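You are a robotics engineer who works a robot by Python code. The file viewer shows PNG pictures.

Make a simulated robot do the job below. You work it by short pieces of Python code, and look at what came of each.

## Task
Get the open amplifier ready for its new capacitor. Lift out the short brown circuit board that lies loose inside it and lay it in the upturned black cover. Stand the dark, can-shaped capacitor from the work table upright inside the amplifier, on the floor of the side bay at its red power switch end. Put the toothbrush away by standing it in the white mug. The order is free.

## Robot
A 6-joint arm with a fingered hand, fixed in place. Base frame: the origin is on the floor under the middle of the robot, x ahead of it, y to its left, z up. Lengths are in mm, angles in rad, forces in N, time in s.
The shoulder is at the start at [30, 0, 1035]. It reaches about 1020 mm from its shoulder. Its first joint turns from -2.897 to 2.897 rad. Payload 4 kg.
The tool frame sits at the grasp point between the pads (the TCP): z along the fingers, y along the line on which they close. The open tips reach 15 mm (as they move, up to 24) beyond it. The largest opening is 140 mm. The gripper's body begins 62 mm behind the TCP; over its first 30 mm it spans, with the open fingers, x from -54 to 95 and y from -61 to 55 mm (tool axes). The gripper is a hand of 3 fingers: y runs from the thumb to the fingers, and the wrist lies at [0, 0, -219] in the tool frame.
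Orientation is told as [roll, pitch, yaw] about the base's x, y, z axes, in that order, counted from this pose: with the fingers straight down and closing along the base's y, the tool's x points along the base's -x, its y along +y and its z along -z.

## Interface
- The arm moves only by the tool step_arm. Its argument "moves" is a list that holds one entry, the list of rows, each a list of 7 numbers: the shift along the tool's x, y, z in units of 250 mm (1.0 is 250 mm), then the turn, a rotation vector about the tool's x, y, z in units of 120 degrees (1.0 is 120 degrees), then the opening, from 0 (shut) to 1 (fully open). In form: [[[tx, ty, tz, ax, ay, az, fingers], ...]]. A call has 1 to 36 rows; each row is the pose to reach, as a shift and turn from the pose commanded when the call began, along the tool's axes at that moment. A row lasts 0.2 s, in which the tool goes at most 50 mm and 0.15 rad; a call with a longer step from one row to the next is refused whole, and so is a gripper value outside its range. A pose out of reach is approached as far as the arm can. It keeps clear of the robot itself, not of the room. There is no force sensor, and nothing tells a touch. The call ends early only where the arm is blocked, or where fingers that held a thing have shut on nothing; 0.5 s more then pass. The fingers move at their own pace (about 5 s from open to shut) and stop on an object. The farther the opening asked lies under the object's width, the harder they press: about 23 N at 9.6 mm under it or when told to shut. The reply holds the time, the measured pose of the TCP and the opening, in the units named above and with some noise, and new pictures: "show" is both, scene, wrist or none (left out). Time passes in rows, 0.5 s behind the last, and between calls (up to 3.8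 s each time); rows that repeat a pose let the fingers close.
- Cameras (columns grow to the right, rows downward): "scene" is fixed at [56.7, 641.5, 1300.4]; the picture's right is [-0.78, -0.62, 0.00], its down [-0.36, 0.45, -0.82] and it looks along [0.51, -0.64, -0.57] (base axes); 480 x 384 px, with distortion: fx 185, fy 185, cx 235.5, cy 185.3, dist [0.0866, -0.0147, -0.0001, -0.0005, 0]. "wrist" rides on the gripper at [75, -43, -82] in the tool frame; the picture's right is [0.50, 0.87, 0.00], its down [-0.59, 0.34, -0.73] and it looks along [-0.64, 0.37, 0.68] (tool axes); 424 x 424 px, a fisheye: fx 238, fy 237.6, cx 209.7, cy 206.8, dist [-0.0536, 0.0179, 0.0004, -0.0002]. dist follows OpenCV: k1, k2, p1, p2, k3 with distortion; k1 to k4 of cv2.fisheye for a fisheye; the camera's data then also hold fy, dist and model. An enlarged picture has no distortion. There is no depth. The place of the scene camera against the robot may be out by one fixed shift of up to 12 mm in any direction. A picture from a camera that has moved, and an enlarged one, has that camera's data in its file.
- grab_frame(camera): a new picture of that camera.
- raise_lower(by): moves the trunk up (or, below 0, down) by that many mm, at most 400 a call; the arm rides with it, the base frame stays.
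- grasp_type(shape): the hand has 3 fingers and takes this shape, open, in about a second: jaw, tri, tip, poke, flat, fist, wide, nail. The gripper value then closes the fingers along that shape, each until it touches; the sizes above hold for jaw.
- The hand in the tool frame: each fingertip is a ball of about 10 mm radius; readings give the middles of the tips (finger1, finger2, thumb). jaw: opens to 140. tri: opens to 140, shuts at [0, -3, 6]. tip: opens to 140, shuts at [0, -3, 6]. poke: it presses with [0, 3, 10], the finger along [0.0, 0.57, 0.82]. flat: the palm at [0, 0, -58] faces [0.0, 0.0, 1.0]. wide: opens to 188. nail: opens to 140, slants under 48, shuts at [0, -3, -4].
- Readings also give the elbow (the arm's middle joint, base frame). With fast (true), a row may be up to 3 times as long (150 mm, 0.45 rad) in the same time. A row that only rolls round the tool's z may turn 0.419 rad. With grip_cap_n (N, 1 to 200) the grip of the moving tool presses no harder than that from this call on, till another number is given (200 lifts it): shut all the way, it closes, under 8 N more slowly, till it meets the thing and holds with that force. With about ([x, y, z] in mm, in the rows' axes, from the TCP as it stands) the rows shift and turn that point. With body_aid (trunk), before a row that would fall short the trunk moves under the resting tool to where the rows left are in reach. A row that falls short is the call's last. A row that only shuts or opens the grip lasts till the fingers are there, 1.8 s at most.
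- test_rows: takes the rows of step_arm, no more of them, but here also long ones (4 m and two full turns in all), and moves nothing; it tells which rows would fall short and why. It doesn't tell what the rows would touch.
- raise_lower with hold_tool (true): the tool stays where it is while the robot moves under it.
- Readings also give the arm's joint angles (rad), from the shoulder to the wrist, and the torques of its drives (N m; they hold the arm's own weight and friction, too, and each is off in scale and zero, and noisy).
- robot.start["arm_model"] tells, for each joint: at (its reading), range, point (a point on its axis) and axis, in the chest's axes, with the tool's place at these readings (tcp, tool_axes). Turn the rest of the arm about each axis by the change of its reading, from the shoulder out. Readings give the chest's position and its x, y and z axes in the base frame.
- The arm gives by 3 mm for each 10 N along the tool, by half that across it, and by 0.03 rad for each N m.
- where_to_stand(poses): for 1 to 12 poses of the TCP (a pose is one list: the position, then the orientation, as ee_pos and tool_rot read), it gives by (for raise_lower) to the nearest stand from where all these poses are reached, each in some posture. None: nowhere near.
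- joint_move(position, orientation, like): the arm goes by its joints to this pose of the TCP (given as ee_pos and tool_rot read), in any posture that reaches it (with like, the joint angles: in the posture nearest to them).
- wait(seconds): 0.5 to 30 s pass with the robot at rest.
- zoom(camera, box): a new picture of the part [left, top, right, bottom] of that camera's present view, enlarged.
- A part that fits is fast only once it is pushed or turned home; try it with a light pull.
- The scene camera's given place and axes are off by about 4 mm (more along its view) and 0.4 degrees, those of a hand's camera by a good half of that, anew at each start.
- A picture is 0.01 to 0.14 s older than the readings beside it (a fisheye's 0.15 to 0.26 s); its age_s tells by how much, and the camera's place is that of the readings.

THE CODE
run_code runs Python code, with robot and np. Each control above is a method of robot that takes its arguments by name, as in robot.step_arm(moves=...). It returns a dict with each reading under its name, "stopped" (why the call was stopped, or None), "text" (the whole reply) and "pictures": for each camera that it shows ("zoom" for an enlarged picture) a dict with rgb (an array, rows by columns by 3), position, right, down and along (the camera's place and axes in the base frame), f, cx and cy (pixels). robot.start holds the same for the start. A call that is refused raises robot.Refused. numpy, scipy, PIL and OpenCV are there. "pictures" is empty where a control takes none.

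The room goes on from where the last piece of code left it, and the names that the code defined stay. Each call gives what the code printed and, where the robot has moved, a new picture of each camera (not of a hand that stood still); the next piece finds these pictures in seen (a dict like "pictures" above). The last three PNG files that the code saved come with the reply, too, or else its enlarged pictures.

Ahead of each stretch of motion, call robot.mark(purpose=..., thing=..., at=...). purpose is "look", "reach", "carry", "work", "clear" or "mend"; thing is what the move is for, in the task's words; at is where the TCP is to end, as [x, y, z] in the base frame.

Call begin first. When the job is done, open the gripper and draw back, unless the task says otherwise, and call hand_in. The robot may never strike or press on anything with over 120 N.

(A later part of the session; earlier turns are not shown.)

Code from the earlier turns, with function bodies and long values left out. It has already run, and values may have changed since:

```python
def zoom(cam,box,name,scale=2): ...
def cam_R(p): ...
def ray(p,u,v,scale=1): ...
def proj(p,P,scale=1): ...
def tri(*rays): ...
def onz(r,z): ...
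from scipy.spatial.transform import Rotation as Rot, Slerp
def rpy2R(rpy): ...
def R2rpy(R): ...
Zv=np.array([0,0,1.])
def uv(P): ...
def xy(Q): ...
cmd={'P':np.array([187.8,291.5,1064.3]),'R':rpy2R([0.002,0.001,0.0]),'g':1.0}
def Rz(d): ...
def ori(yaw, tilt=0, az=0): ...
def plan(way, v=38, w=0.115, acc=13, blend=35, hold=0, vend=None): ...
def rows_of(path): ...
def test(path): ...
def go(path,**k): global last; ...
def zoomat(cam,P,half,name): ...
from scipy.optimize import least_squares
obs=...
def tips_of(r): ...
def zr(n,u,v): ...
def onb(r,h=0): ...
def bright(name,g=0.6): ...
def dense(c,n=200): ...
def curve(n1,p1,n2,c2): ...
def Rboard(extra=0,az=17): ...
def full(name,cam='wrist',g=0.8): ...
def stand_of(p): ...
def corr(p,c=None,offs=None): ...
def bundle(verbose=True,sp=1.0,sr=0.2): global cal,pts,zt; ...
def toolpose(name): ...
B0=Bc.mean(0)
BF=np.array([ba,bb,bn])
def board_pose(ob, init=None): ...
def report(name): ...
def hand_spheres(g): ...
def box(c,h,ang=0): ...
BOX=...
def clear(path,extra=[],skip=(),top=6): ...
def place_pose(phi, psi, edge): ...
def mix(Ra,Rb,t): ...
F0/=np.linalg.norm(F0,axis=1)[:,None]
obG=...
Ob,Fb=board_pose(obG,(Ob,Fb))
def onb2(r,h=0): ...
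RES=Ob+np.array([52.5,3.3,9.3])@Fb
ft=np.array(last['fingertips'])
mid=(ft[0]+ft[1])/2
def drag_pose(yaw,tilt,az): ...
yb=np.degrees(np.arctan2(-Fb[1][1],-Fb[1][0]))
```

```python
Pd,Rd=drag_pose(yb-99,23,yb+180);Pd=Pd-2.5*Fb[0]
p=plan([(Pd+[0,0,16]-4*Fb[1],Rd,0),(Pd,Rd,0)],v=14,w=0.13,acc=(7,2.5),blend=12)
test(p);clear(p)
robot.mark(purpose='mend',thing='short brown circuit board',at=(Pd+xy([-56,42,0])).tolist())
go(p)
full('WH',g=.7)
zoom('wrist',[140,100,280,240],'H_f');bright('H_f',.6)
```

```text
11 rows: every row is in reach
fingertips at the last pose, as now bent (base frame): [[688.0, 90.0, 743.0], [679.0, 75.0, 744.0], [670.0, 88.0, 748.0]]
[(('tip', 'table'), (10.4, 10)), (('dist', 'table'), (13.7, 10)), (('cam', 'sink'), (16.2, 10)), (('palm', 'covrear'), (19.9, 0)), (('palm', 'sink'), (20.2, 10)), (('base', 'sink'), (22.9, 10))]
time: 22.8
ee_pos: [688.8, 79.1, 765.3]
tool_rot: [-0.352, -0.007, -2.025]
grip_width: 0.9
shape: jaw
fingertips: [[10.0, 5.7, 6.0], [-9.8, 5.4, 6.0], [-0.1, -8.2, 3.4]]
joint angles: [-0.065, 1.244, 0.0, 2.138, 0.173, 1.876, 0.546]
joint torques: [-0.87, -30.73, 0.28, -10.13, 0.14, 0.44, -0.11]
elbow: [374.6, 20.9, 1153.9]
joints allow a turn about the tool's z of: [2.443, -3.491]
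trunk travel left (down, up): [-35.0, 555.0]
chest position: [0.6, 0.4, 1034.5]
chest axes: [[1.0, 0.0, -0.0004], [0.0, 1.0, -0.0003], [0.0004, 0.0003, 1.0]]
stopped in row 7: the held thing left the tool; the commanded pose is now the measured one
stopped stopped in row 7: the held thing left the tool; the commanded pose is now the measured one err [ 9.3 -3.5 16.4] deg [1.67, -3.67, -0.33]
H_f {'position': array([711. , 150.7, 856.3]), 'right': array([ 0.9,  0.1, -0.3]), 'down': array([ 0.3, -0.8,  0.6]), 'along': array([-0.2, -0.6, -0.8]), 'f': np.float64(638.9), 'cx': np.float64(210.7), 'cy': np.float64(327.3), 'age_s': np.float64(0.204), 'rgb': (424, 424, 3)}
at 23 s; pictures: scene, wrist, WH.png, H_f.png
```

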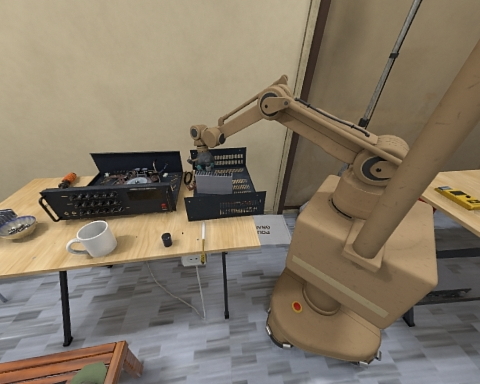

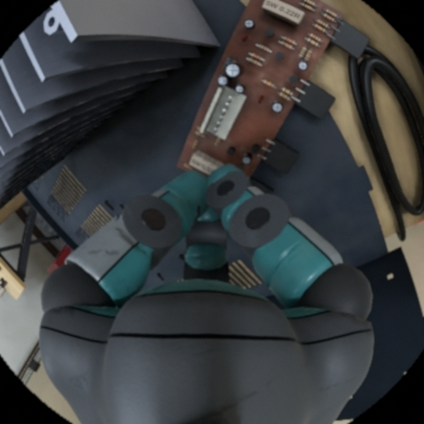

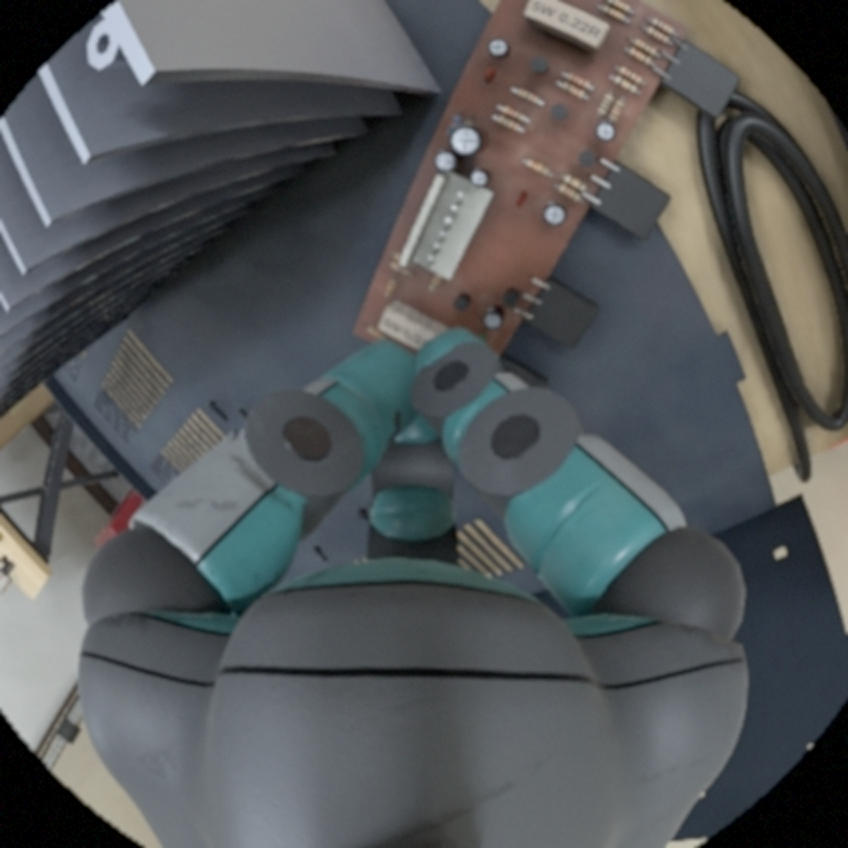

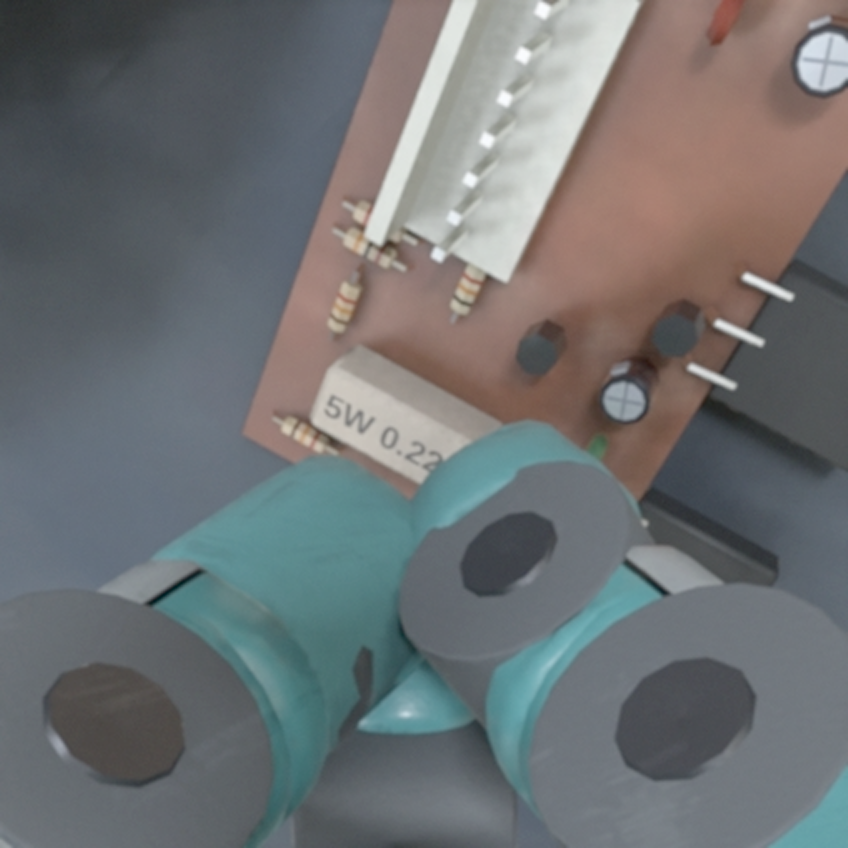

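```python
_go=go
def go(path,**k):
    r=_go(path,**k)
    if r['stopped']:
        cmd['P']=np.array(r['ee_pos']);cmd['R']=rpy2R(r['tool_rot'])
    return r
cmd['P']=np.array(last['ee_pos']);cmd['R']=rpy2R(last['tool_rot'])
obH=[('c1','WH',499,47),('c2','WH',554,214),('c3','H_f',625,400),('c4','WH',606,131),('c5','WH',480,177),('bigcap','WH',465,141),('b_Lr','H_f',242,432),('c2','H_f',827,61)]
Ob,Fb=board_pose(obG+obH+obH,(Ob,Fb))
RES=Ob+np.array([52.5,3.3,9.3])@Fb;print(uv(RES),[onb2(zr('H_f',*a),9.3) for a in [(330,365),(309,419)]])
ft=np.array(last['fingertips']);mid=(ft[0]+ft[1])/2
Rd=mix(cmd['R'],Rd,.5)
Pd=RES+[0,0,8.6-0.5]-Rd@mid-1.0*Fb[0]
p=plan([(Pd+[0,0,7],Rd,0),(Pd,Rd,0)],v=7,acc=(5,2),blend=6);clear(p)
go(p)
full('WI',g=.7)
zoom('wrist',[140,100,280,240],'I_f');bright('I_f',.6)
zoomat('scene',xy([630,385,730]),15,'sI');bright('sI',.7)
```

```text
rms 1.24 moved [-2.4  0.7  1.6] [-1.1 -1.  -0.2]
[537.5 423.4 735.9] [array([48.5, 14.9,  9.3]), array([55.9, 14.8,  9.3])]
[(('tip', 'table'), (13.4, 4)), (('cam', 'sink'), (15.1, 4)), (('dist', 'table'), (17.1, 4)), (('palm', 'sink'), (18.8, 4)), (('base', 'sink'), (20.7, 3)), (('knuckle', 'sink'), (21.3, 4))]
time: 24.2
ee_pos: [676.3, 82.7, 752.6]
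tool_rot: [-0.367, -0.033, -2.024]
grip_width: 3.3
shape: jaw
fingertips: [[9.6, 5.3, 5.9], [-8.4, 4.9, 6.3], [-0.5, -8.9, 4.4]]
joint angles: [-0.073, 1.257, 0.0, 2.175, 0.164, 1.904, 0.56]
joint torques: [-0.17, -30.96, 0.05, -9.49, 0.14, 0.37, -0.11]
elbow: [373.8, 25.4, 1148.3]
joints allow a turn about the tool's z of: [2.443, -3.491]
trunk travel left (down, up): [-35.0, 555.0]
chest position: [0.6, 0.2, 1034.5]
chest axes: [[1.0, 0.0, -0.0004], [0.0, 1.0, -0.0001], [0.0004, 0.0001, 1.0]]
stopped None err [-0.9 -0.4  1. ] deg [-0.13, -0.41, -0.12]
I_f {'position': array([702.1, 155.7, 842.4]), 'right': array([ 0.9,  0.1, -0.3]), 'down': array([ 0.3, -0.8,  0.6]), 'along': array([-0.2, -0.6, -0.7]), 'f': np.float64(638.9), 'cx': np.float64(210.7), 'cy': np.float64(327.3), 'age_s': np.float64(0.189), 'rgb': (424, 424, 3)}
sI {'position': array([  56.7,  641.5, 1300.4]), 'right': array([-0.8, -0.6,  0. ]), 'down': array([-0.4,  0.4, -0.8]), 'along': array([ 0.5, -0.6, -0.6]), 'f': np.float64(2369.0), 'cx': np.float64(792.6), 'cy': np.float64(144.6), 'age_s': np.float64(0.114), 'rgb': (384, 480, 3)}
at 24 s; pictures: scene, wrist, WI.png, I_f.png, sI.png
```

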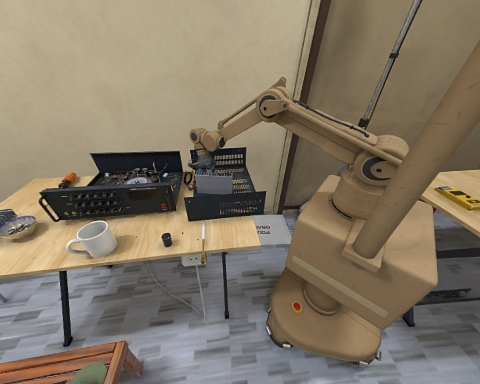

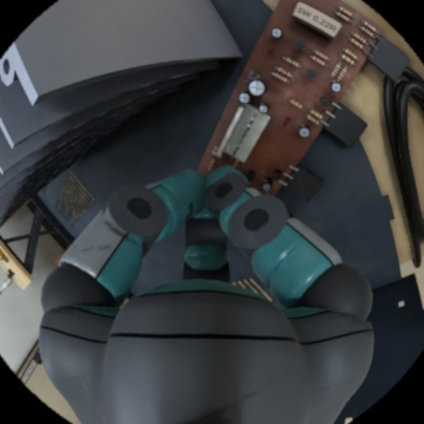

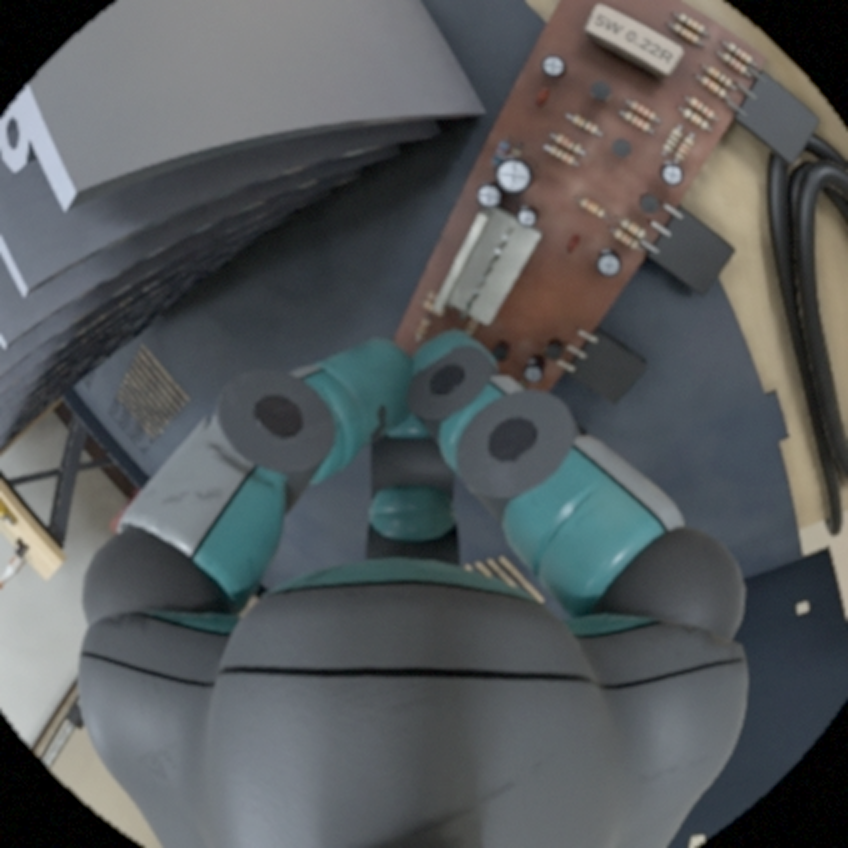

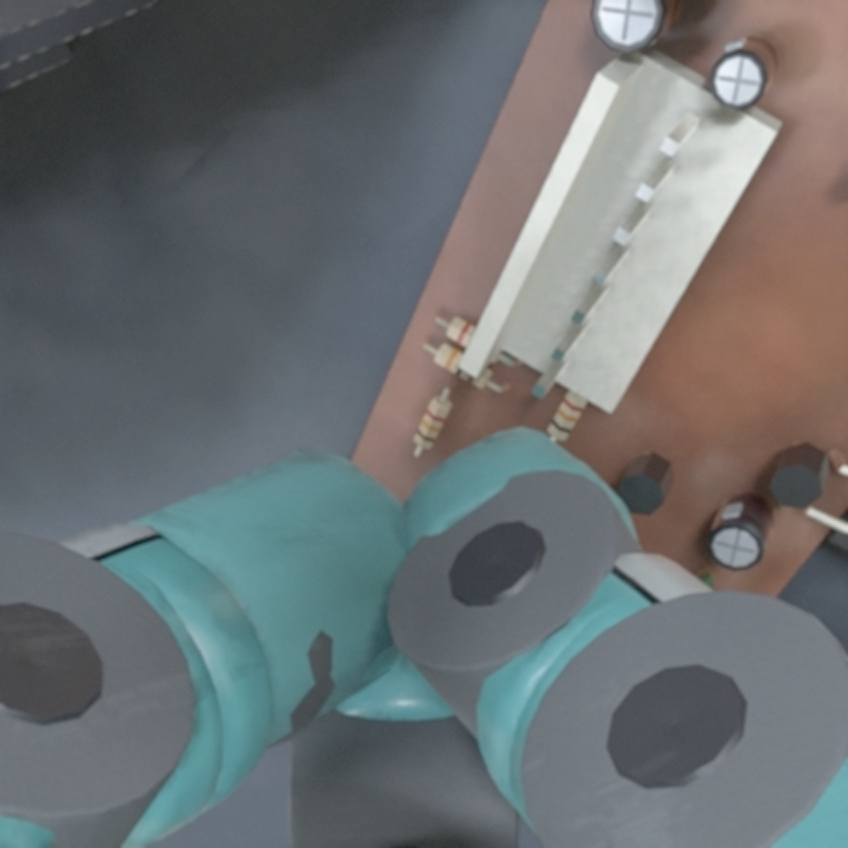

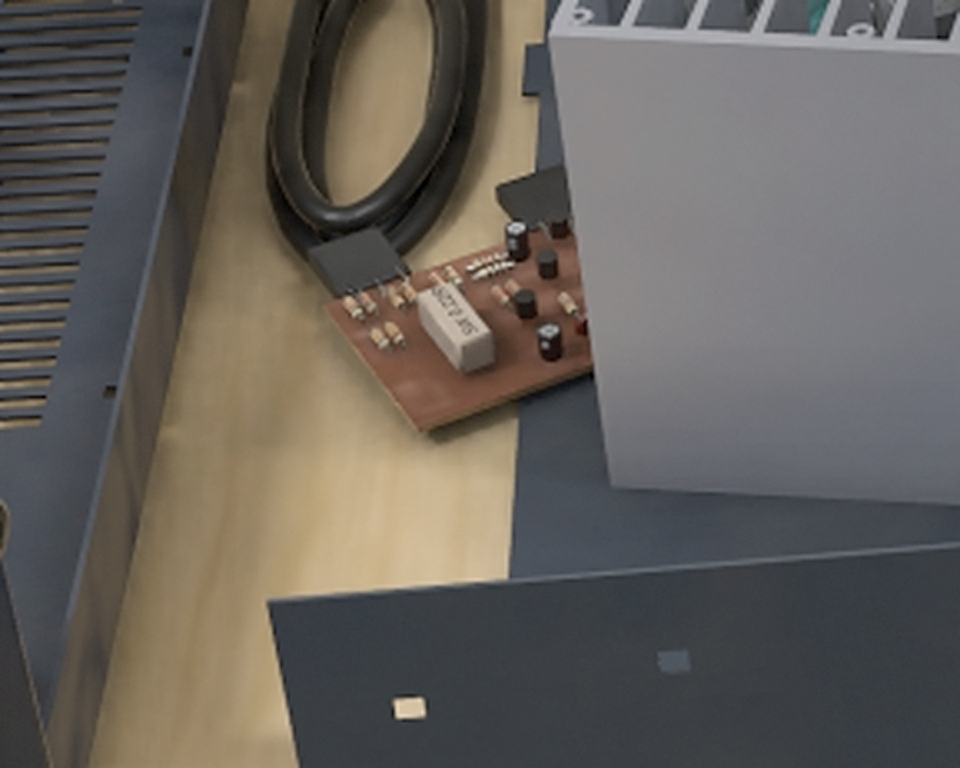

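```python
P1=cmd['P']+[0,0,-1.3];P2=P1+xy([-56,42,0])
p=[(P1,Rd,0)]
sv=dict(cmd);cmd['P']=P1;p+=plan([(P2,Rd,0)],v=8,acc=2.5);cmd.update(sv)
clear(p)
go(p)
full('WJ',g=.7)
zoomat('scene',xy([580,430,740]),25,'sJ');bright('sJ',.7)
```

```text
[(('cam', 'sink'), (11.7, 3)), (('tip', 'table'), (12.1, 11)), (('dist', 'table'), (15.8, 11)), (('palm', 'sink'), (18.4, 0)), (('base', 'sink'), (20.7, 0)), (('knuckle', 'sink'), (21.3, 0))]
time: 27.1
ee_pos: [667.8, 14.2, 751.5]
tool_rot: [-0.367, -0.033, -2.024]
grip_width: 2.9
shape: jaw
fingertips: [[9.6, 5.3, 5.9], [-8.4, 4.9, 6.3], [-0.4, -10.0, 4.1]]
joint angles: [0.021, 1.227, 0.0, 2.215, 0.131, 1.918, 0.461]
joint torques: [-0.92, -29.76, 0.34, -9.84, 0.06, 0.5, -0.04]
elbow: [373.1, -7.9, 1158.2]
joints allow a turn about the tool's z of: [2.443, -3.316]
trunk travel left (down, up): [-35.0, 555.0]
chest position: [0.6, 0.2, 1034.5]
chest axes: [[1.0, 0.0, -0.0003], [0.0, 1.0, -0.0001], [0.0003, 0.0001, 1.0]]
stopped None err [0.5 0.4 1.2] deg [-0.13, -0.41, -0.12]
sJ {'position': array([  56.7,  641.5, 1300.4]), 'right': array([-0.8, -0.6,  0. ]), 'down': array([-0.4,  0.4, -0.8]), 'along': array([ 0.5, -0.6, -0.6]), 'f': np.float64(1422.9), 'cx': np.float64(495.0), 'cy': np.float64(217.0), 'age_s': np.float64(0.1), 'rgb': (384, 480, 3)}
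at 27 s; pictures: scene, wrist, WJ.png, sJ.png
```

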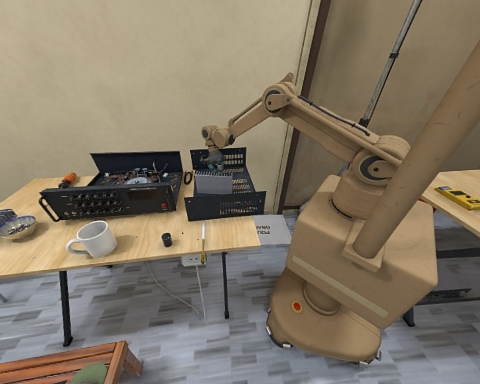

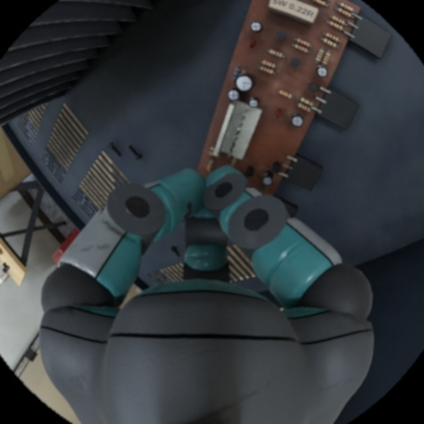

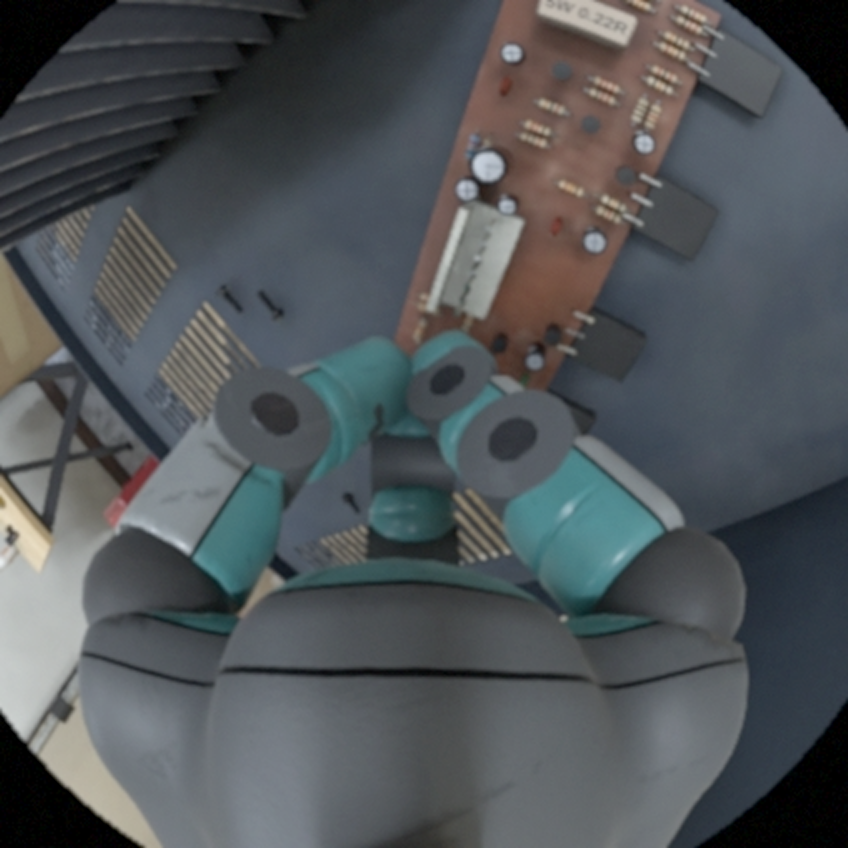

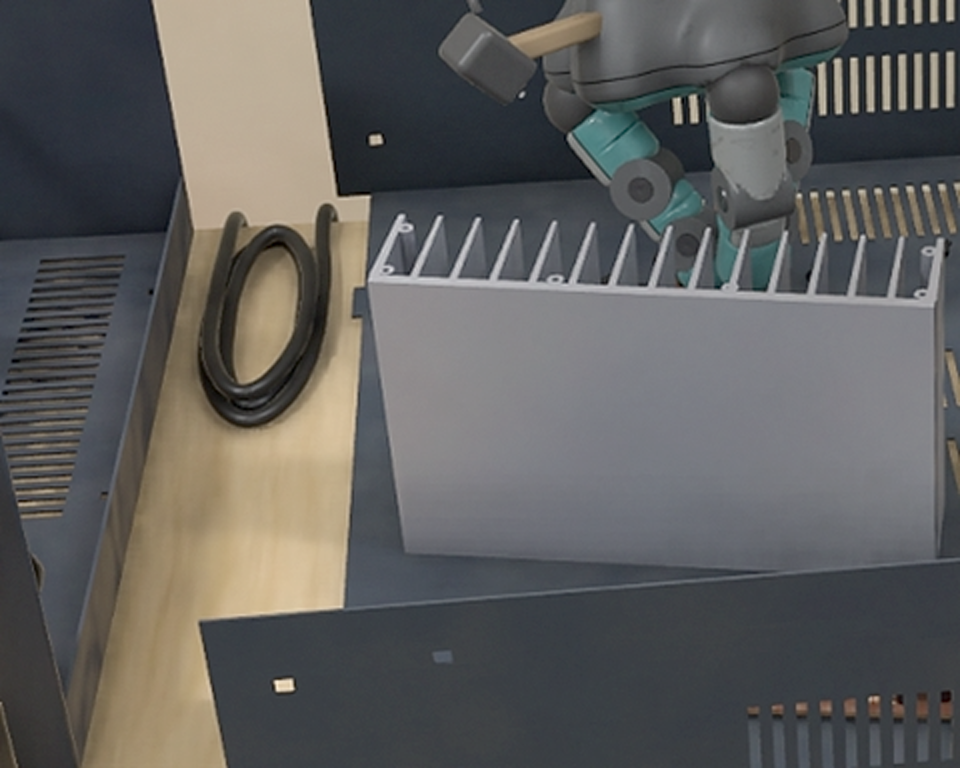

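```python
obJ=[('c1','WJ',513,53),('c2','WJ',595,242),('c3','WJ',535,361),('c4','WJ',645,144),('c5','WJ',507,206),('bigcap','WJ',489,166),('b_Rf','WJ',721,13),('T2a','WJ',718,213),('T2b','WJ',694,260),('hdrL','WJ',427,309),('hdrR','WJ',459,206)]
Ob,Fb=board_pose(obJ,(Ob+xy([-56,42,0]),Fb));report('WJ')
def fit_circle(ob,x0):
    rs=[zr(*o) for o in ob]
    def res(x): return [np.linalg.norm((onz(r,x[2])-x[:3])[:2])-x[3] for r in rs]
    so=least_squares(res,x0);print('circle',uv(so.x[:3]),so.x[3].round(1),'rms',np.std(so.fun).round(2));return so.x
capc=fit_circle([('s_cap',*a) for a in [(135,300),(150,268),(200,247),(232,254),(245,280),(222,314),(180,331),(148,325)]]+[('w_cap',*a) for a in [(472,617),(485,637),(510,644),(537,636),(548,617),(535,597),(510,590),(484,597)]],[*xy([684,40,766]),15])
print('base',[uv(onz(zr('s_cap',*a),721)) for a in [(177,412),(205,422),(245,412),(269,378)]],[uv(onz(zr('w_cap',*a),721)) for a in [(476,535),(511,513),(547,535)]])
mugo=[('s_mug',*a) for a in [(239,320),(268,250),(340,184),(440,138),(535,121),(600,140),(631,185),(600,258),(530,316),(440,360),(340,380),(270,365)]]+[('A_mug',*a) for a in [(388,783),(408,750),(470,705),(550,664),(605,648),(625,662),(605,698),(540,745),(470,783),(410,801)]]
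mugc=fit_circle(mugo,[*xy([895,58,825]),42])
print('harness',[(uv(P_),e[0].round(1)) for P_,e in curve('A_bay',[(178,755),(230,715),(270,680),(303,640),(350,575),(400,550)],'WF',[(360,212),(430,175),(500,133),(550,100),(590,67),(655,18),(680,0)])])
print('table edge',[uv(onz(zr('s_cap',*a),720)) for a in [(0,532),(600,472),(960,441)]])
```

```text
rms 0.18 moved [-4.6  1.8 -2. ] [1.7 4.  6.8]
tips in board [array([43.9,  1.7, 19.6]), array([61.1,  6.9, 20.1]), array([49.7, 17.4, 27.3])]
board in tool [53.2  2.7 26.1] [[-0.96, 0.26, -0.06], [-0.26, -0.9, 0.36], [-0.04, -0.36, -0.93]]
axes uv [[-0.83, 0.56, -0.01], [-0.56, -0.83, -0.0], [-0.01, -0.0, 1.0]] [528.  440.2 724.5]
b_Rr [570.5 382.9 724.7] [112.1 -35.6  38.5]
b_Rf [596.7 421.6 725. ] [124.2   6.3  21.6]
b_Lr [459.  459.  724.1] [-18.   -0.9  30.5]
b_Lf [485.6 497.4 724.2] [-5.6 40.9 13.9]
[-63, -41.5, -3] [603.4 439.  722. ] [124.9  24.8  17.7]
[64, -41.5, -3] [498.5 510.6 721.3] [ 2.4 57.4 10.3]
circle [684.1  40.6 763.6] 15.3 rms 0.57
base [array([694.9,  30.8, 721. ]), array([686. ,  26.3, 721. ]), array([674.7,  28.6, 721. ]), array([669.5,  40.3, 721. ])] [array([679.8,  53.8, 721. ]), array([671.5,  36.8, 721. ]), array([687.3,  26.7, 721. ])]
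circle [897.8  53.1 814.5] 39.7 rms 0.82
harness [(array([796.4, 376. , 735. ]), np.float64(0.1)), (array([789.8, 335.1, 739.1]), np.float64(0.0)), (array([702. , 281.2, 844.9]), np.float64(0.0)), (array([828.1, 293.6, 670.3]), np.float64(0.0)), (array([1148. ,  272.6,  186.9]), np.float64(0.1)), (array([724.1, 233.4, 793.7]), np.float64(2.6))]
table edge [array([737.7,  -4.4, 720. ]), array([568.6,  -3.4, 720. ]), array([462.9,  -4.5, 720. ])]
at 27 s; pictures: none, as the robot has not moved
```

```python
for nm,o in [('tie1',[('A_bay',350,583),('WF',652,19)]),('tie2',[('A_bay',305,641),('WF',590,68),('WB',742,153),('WE',735,154)]),('tie3',[('A_gap',515,578),('WF',427,176),('WE',467,282)])]:
    P_,e=tri(*[zr(*x) for x in o]);print(nm,uv(P_),e)
up=cmd['P']+xy([6,4,75])
p=plan([(up,Rd,0.2)],v=24,acc=(6,14));p=[(a,b,0 if i<2 else 0.2) for i,(a,b,c) in enumerate(p)];clear(p)
robot.mark(purpose='clear',thing='short brown circuit board',at=up.tolist())
go(p)
full('WK',g=.7)
CAP=xy([684,40.5,720.2])
Rc=ori(-165)
PC=CAP+[0,0,34+50]
p=plan([(xy([520,420,905]),mix(Rd,Rc,.2),.4),(xy([665,90,915]),mix(Rd,Rc,.9),.4),(PC,Rc,.4)],v=42,acc=(14,9),blend=[60,70]);test(p);clear(p)
```

```text
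tie1 [727.1 251.  792.8] [0.2 0.2]
tie2 [754.9 277.6 768.2] [0.6 0.9 1.9 2.1]
tie3 [791.8 376.1 739.9] [0.8 0.8 0.3]
[(('tip', 'table'), (16.7, 0)), (('dist', 'table'), (20.4, 0)), (('palm', 'covrear'), (22.5, 3)), (('wrist', 'covrear'), (28.1, 0)), (('knuckle', 'table'), (30.2, 0)), (('base', 'covrear'), (42.2, 4))]
time: 28.8
ee_pos: [675.5, 14.7, 825.6]
tool_rot: [-0.367, -0.033, -2.024]
grip_width: 30.3
shape: jaw
fingertips: [[21.8, 12.2, 5.3], [-21.1, 11.2, 4.9], [-0.4, -25.4, 4.7]]
joint angles: [0.019, 1.115, 0.0, 2.086, 0.131, 1.916, 0.463]
joint torques: [-0.8, -29.39, 0.47, -10.11, 0.19, 0.47, -0.11]
elbow: [355.5, -5.9, 1198.6]
joints allow a turn about the tool's z of: [2.443, -3.316]
trunk travel left (down, up): [-35.0, 555.0]
chest position: [0.6, 0.2, 1034.5]
chest axes: [[1.0, 0.0, -0.0004], [0.0, 1.0, -0.0001], [0.0004, 0.0001, 1.0]]
stopped None err [ 1.2 -0.5  0.3] deg [-0.13, -0.41, -0.12]
17 rows: every row is in reach
fingertips at the last pose, as now bent (base frame): [[537.0, 448.0, 797.0], [495.0, 438.0, 798.0], [506.0, 479.0, 798.0]]
[(('tip', 'ampfront'), (32.9, 9)), (('dist', 'ampfront'), (34.1, 9)), (('dist', 'handle'), (36.6, 11)), (('tip', 'handle'), (36.9, 11)), (('knuckle', 'handle'), (37.7, 12)), (('knuckle', 'ampfront'), (43.5, 9))]
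at 29 s; pictures: scene, wrist, WK.png
```

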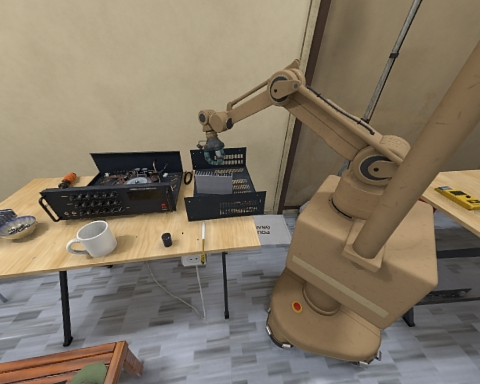

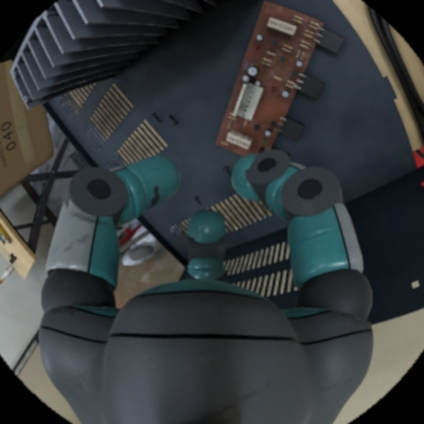

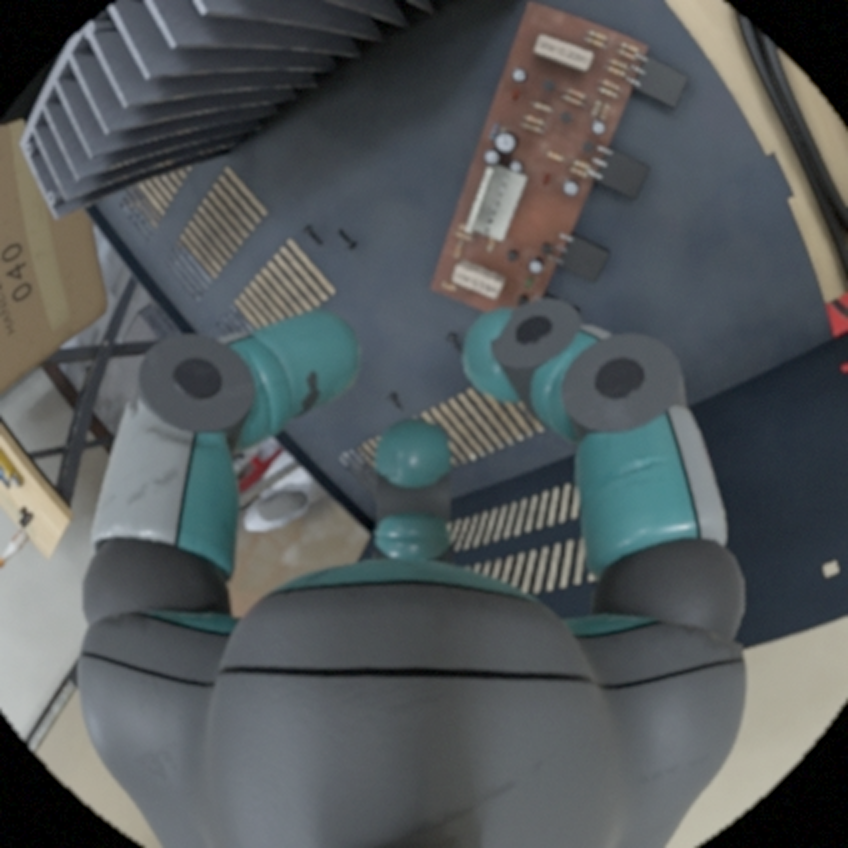

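```python
GC=CAP+[0,0,32]
p=plan([(xy([520,400,902]),mix(Rd,Rc,.25),.36),(xy([648,100,897]),Rc,.36)],v=42,acc=(14,12),blend=[60]);clear(p)
robot.mark(purpose='reach',thing='dark can-shaped capacitor',at=GC.tolist())
go(p)
full('WL',g=.9)
zoomat('wrist',xy([558,42,725]),80,'L_tb')
zoomat('wrist',CAP+[0,0,25],35,'L_cap');
```

```text
[(('dist', 'ampfront'), (31.3, 9)), (('tip', 'covfront'), (32.3, 10)), (('tip', 'ampfront'), (34.4, 9)), (('knuckle', 'ampfront'), (36.7, 9)), (('dist', 'handle'), (36.9, 11)), (('tip', 'handle'), (37.7, 10))]
time: 31.8
ee_pos: [527.7, 386.0, 896.2]
tool_rot: [0.002, 0.001, -2.878]
grip_width: 50.5
shape: jaw
fingertips: [[30.0, 17.2, 4.9], [-29.8, 17.2, 4.9], [-0.3, -35.8, 5.0]]
joint angles: [-0.661, 0.754, 0.0, 2.154, -0.002, 1.571, 1.97]
joint torques: [-0.27, -25.95, 0.11, -10.49, 0.09, -0.09, -0.12]
elbow: [225.7, 153.4, 1302.1]
joints allow a turn about the tool's z of: [1.047, -4.887]
trunk travel left (down, up): [-35.0, 555.0]
chest position: [0.3, 0.2, 1034.5]
chest axes: [[1.0, 0.0, -0.0001], [0.0, 1.0, -0.0001], [0.0001, 0.0001, 1.0]]
stopped None err [-1.2 -1.5 -0.8] deg [-0.1, -0.09, 0.1]
L_tb {'position': array([587.5, 447.4, 977.9]), 'right': array([ 0.7, -0.7,  0. ]), 'down': array([-0.5, -0.5,  0.7]), 'along': array([-0.5, -0.5, -0.7]), 'f': np.float64(495.2), 'cx': np.float64(336.0), 'cy': np.float64(357.6), 'age_s': np.float64(0.212), 'rgb': (424, 424, 3)}
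L_cap {'position': array([587.5, 447.4, 977.9]), 'right': array([ 0.7, -0.7,  0. ]), 'down': array([-0.5, -0.5,  0.7]), 'along': array([-0.5, -0.5, -0.7]), 'f': np.float64(761.2), 'cx': np.float64(472.1), 'cy': np.float64(797.1), 'age_s': np.float64(0.212), 'rgb': (424, 424, 3)}
at 32 s; pictures: scene, wrist, WL.png, L_tb.png, L_cap.png
```

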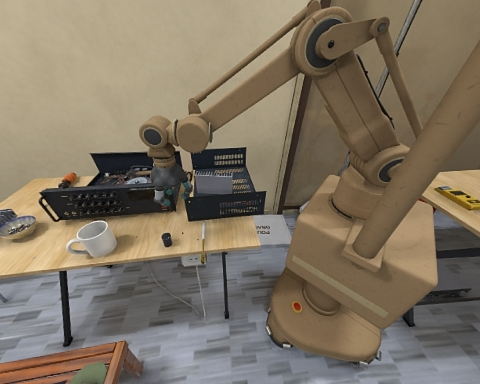

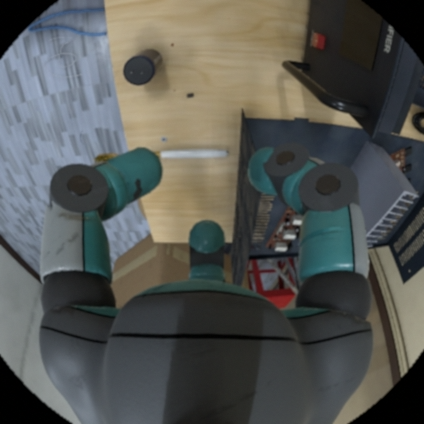

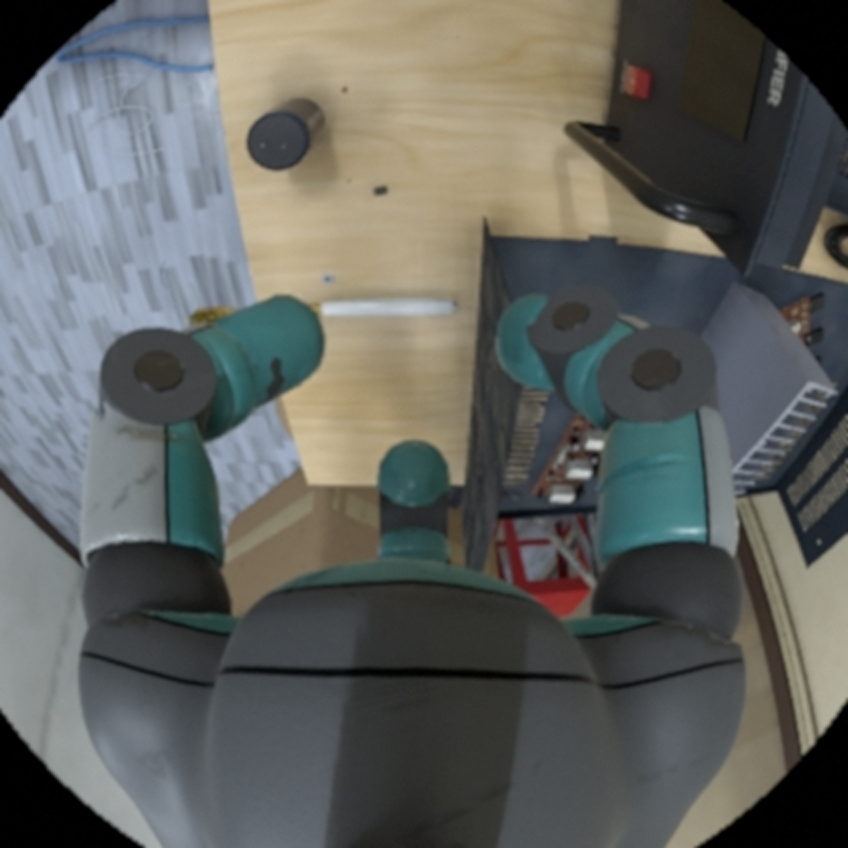

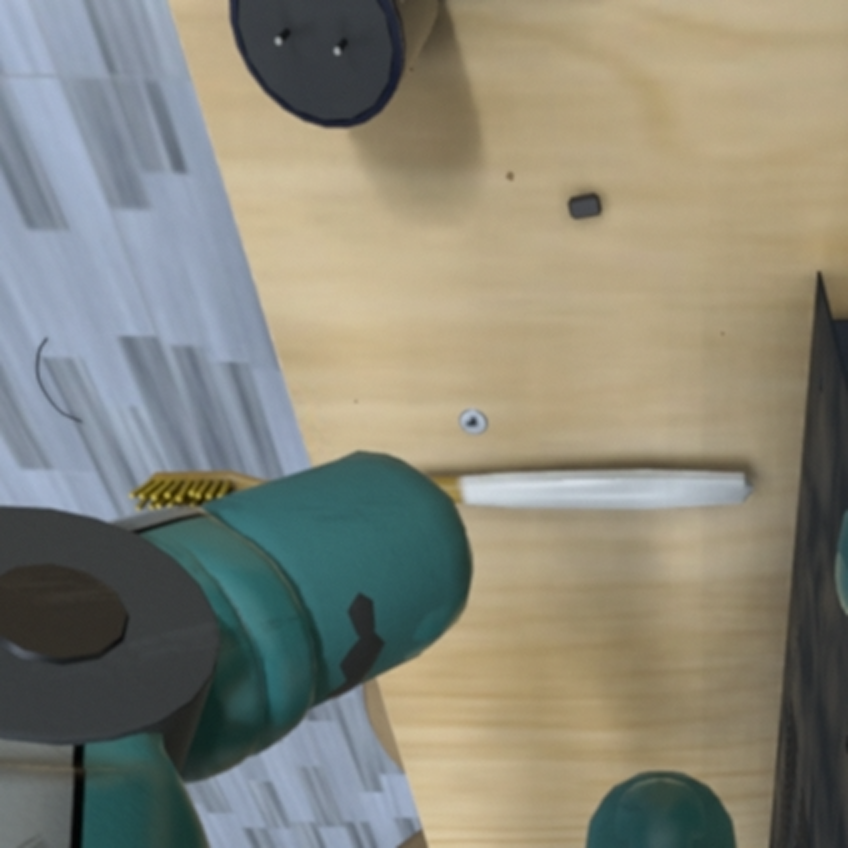

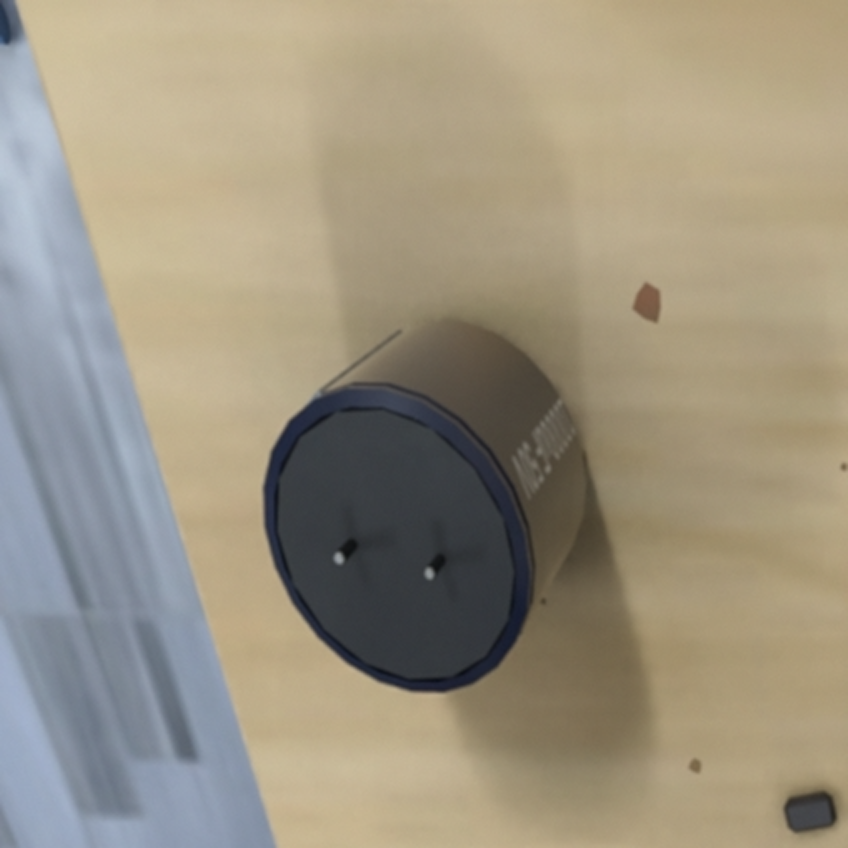

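```python
obs['pin1']+=[('L_cap',430,574)];obs['pin2']+=[('L_cap',339,558)]
obs['t_sp3']+=[('L_cap',648,302)];obs['t_sp1']+=[('L_cap',695,765),('L_tb',510,176)];obs['chip']+=[('L_tb',585,206)];obs['t_screw']+=[('L_tb',472,421)]
obs['t_cov']+=[('L_tb',819,270)]
obs['t_sp6']=[('L_cap',843,467),('s_cap',118,189)]
obs['t_sp7']=[('L_tb',722,333),('s_cap',499,170)]
obs['t_sp8']=[('L_tb',356,401),('s_cap',542,425)]
obs['t_sp9']=[('L_cap',544,602),('s_cap',278,364)]
for n in ('t_sp6','t_sp7','t_sp8','t_sp9'):
    P_,e=tri(*[zr(*x) for x in obs[n]]);print(n,uv(P_),e)
    if e[0]>2 or abs(P_[2]-720)>5: del obs[n]
bundle(['pin1','pin2','t_screw','t_sp1','t_sp3','t_cov','fl1','fl2','covtop'])
capo=[('s_cap',*a) for a in [(135,300),(150,268),(200,247),(232,254),(245,280),(222,314),(180,331),(148,325)]]+[('w_cap',*a) for a in [(472,617),(485,637),(510,644),(537,636),(548,617),(535,597),(510,590),(484,597)]]+[('L_cap',*a) for a in [(264,505),(285,425),(360,385),(440,405),(505,475),(532,570),(505,655),(440,692),(350,665),(290,592)]]
capc=fit_circle(capo,capc);mugc=fit_circle(mugo,mugc)
print([uv(onz(zr('L_cap',*a),772)) for a in [(430,574),(339,558)]])
```

```text
t_sp6 [702.3  84.2 768.9] [10.8 10.8]
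t_sp7 [606.6 115.  722.5] [1. 1.]
t_sp8 [586.8  12.4 722.2] [1. 1.]
t_sp9 [667.7  43.7 722.5] [0.7 0.7]
cost 29.0 cal [-0.87, 8.56, -2.59, -0.5, 0.37, -0.18, 1.61, -0.56, 0.19, 0.15, 0.12, 0.14, -0.04, -0.11] zt 720.6 1.1
   [ 578.5  234.4 1007.2] [-0.18, -0.41, -1.3, 0.22, 0.02, 0.06] [-1.3 -0.4  0.2]
   [714.6 206.7 866. ] [0.15, 0.19, -0.4, 0.01, -0.02, -0.03] [-0.3 -0.   0.4]
   [ 113.1  248.6 1144.6] [0.25, -0.03, 0.43, -0.06, -0.07, 0.09] [ 0.1  0.4 -0.3]
   [718.2 217.9 837.7] [0.0, -0.0, 0.0, -0.0, 0.0, 0.0] [ 0.  0. -0.]
   [717.4 218.2 858.5] [-0.0, 0.0, -0.0, 0.0, -0.0, 0.0] [ 0. -0.  0.]
   [702.  205.6 964.3] [0.0, 0.0, 0.0, 0.0, -0.0, 0.0] [ 0.  0. -0.]
   [694.6  85.6 875.4] [0.61, -0.78, 0.23, 0.08, 0.12, -0.1] [ 0.7  0.7 -0.3]
   [711.  150.7 856.3] [-0.0, -0.0, 0.0, 0.0, 0.0, -0.0] [-0. -0.  0.]
   [692.1  86.5 840.6] [-0.0, 0.0, -0.0, 0.0, -0.0, 0.0] [ 0. -0.  0.]
   [587.5 447.4 977.9] [1.03, 0.12, -0.01, -0.02, 0.23, 0.02] [ 0.7 -0.8  0.1]
pin1 [683.5  44.3 772.6] [0.3 0.3 0.1]
pin2 [685.   34.3 772.6] [0.4 0.4 0. ]
t_screw [580.1  46.3 720.6] [0.2 0.3 0.4]
t_sp1 [645.7  64.8 720.6] [0.1 0.  0.  0. ]
t_sp3 [701.2  65.3 720.6] [0.1 0.2 0.2]
t_cov [623.5 141.6 720.7] [0.2 0.2 0.1]
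fl1 [753.  311.5 732.5] [0.1 0.  0.1]
fl2 [749.7 336.7 732.6] [0.1 0.1 0.1]
covtop [622.8 140.8 849.8] [0. 0.]
circle [684.2  39.3 764.4] 15.3 rms 0.48
circle [897.9  52.1 815.2] 39.8 rms 0.82
[array([683.4,  44.1, 772. ]), array([684.9,  34.1, 772. ])]
at 32 s; pictures: none, as the robot has not moved
```

```python
CAP=xy([684.2,39,720.5]);GC=CAP+[0,0,31]
p=plan([(GC+[0,0,75],Rc,.36),(GC,Rc,.36)],v=28,acc=(10,4),blend=[45]);clear(p)
robot.mark(purpose='reach',thing='dark can-shaped capacitor',at=GC.tolist())
go(p)
full('WM',g=.9)
zoomat('scene',CAP+[0,0,35],22,'sM');
```

```text
[(('tip', 'table'), (15.0, 10)), (('dist', 'table'), (21.0, 10)), (('knuckle', 'table'), (34.0, 10)), (('knuckle', 'handle'), (35.1, 1)), (('dist', 'handle'), (35.3, 1)), (('tip', 'handle'), (40.4, 0))]
time: 34.2
ee_pos: [512.3, 454.7, 752.3]
tool_rot: [0.0, -0.001, -2.878]
grip_width: 50.5
shape: jaw
fingertips: [[30.0, 17.2, 4.9], [-29.8, 17.2, 4.9], [-0.3, -35.8, 5.0]]
joint angles: [-0.757, 1.086, 0.0, 2.34, 0.0, 1.571, 2.066]
joint torques: [-0.94, -28.53, 0.23, -9.45, -0.02, 0.0, -0.04]
elbow: [263.5, 219.1, 1205.6]
joints allow a turn about the tool's z of: [0.873, -5.061]
trunk travel left (down, up): [-35.0, 555.0]
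chest position: [0.5, 0.5, 1034.5]
chest axes: [[1.0, 0.0, -0.0003], [0.0, 1.0, -0.0003], [0.0003, 0.0003, 1.0]]
stopped None err [ 0.9 -1.5  0.8] deg [-0.01, 0.06, 0.1]
sM {'position': array([  56.7,  641.5, 1300.4]), 'right': array([-0.8, -0.6,  0. ]), 'down': array([-0.4,  0.4, -0.8]), 'along': array([ 0.5, -0.6, -0.6]), 'f': np.float64(1637.1), 'cx': np.float64(828.3), 'cy': np.float64(-300.2), 'age_s': np.float64(0.123), 'rgb': (384, 480, 3)}
at 34 s; pictures: scene, wrist, WM.png, sM.png
```

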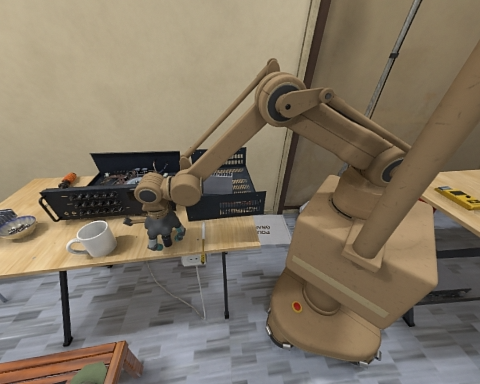

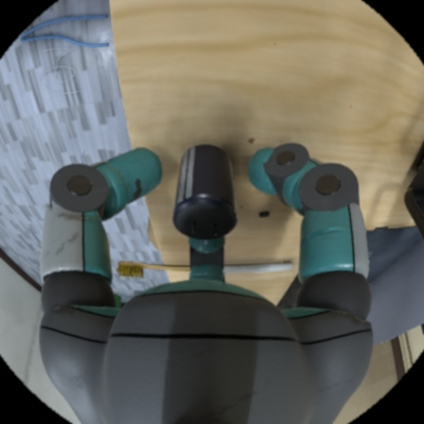

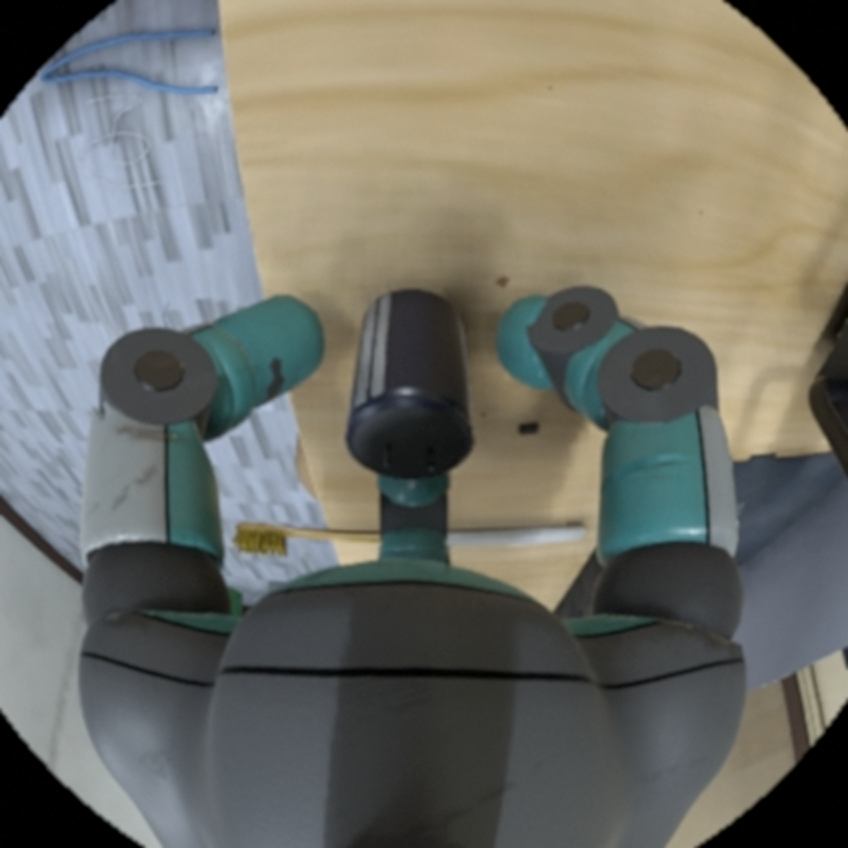

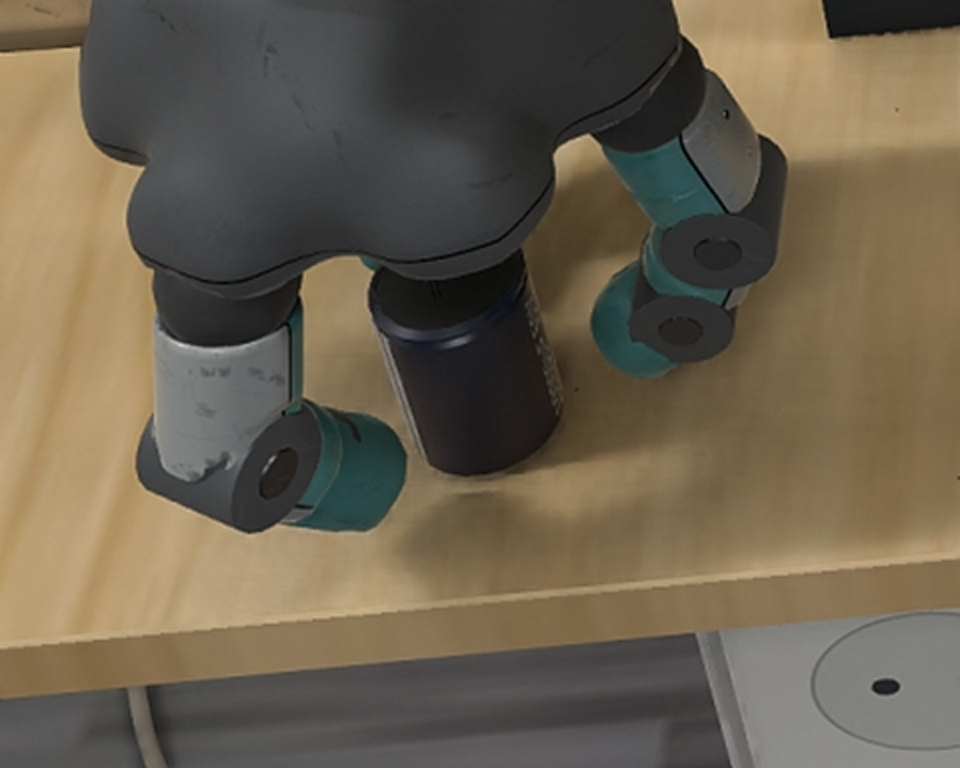

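```python
zoom('wrist',[108,220,208,320],'M_tb1');zoom('wrist',[205,220,305,320],'M_tb2')
go([(cmd['P'],cmd['R'],0.14)],grip_cap_n=15)
full('WN',g=.9)
```

```text
M_tb1 {'position': array([572.4, 516.5, 833.5]), 'right': array([ 0.7, -0.7, -0. ]), 'down': array([-0.5, -0.5,  0.7]), 'along': array([-0.5, -0.5, -0.7]), 'f': np.float64(825.6), 'cx': np.float64(425.6), 'cy': np.float64(-46.4), 'age_s': np.float64(0.198), 'rgb': (424, 424, 3)}
M_tb2 {'position': array([572.4, 516.5, 833.5]), 'right': array([ 0.7, -0.7, -0. ]), 'down': array([-0.5, -0.5,  0.7]), 'along': array([-0.5, -0.5, -0.7]), 'f': np.float64(835.7), 'cx': np.float64(22.9), 'cy': np.float64(-46.9), 'age_s': np.float64(0.198), 'rgb': (424, 424, 3)}
time: 35.3
ee_pos: [512.2, 454.7, 752.5]
tool_rot: [0.0, -0.001, -2.878]
grip_width: 27.4
shape: jaw
fingertips: [[19.8, 10.8, 5.2], [-19.9, 11.2, 4.7], [0.1, -22.2, 5.6]]
joint angles: [-0.757, 1.086, 0.0, 2.34, 0.0, 1.571, 2.066]
joint torques: [-0.92, -28.77, 0.39, -9.4, 0.06, 0.0, -0.07]
elbow: [263.5, 219.1, 1205.6]
joints allow a turn about the tool's z of: [0.873, -5.061]
trunk travel left (down, up): [-35.0, 555.0]
chest position: [0.5, 0.4, 1034.5]
chest axes: [[1.0, 0.0, -0.0003], [0.0, 1.0, -0.0003], [0.0003, 0.0003, 1.0]]
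stopped None err [ 0.8 -1.5  1. ] deg [-0.01, 0.06, 0.1]
at 35 s; pictures: scene, wrist, M_tb1.png, M_tb2.png, WN.png
```

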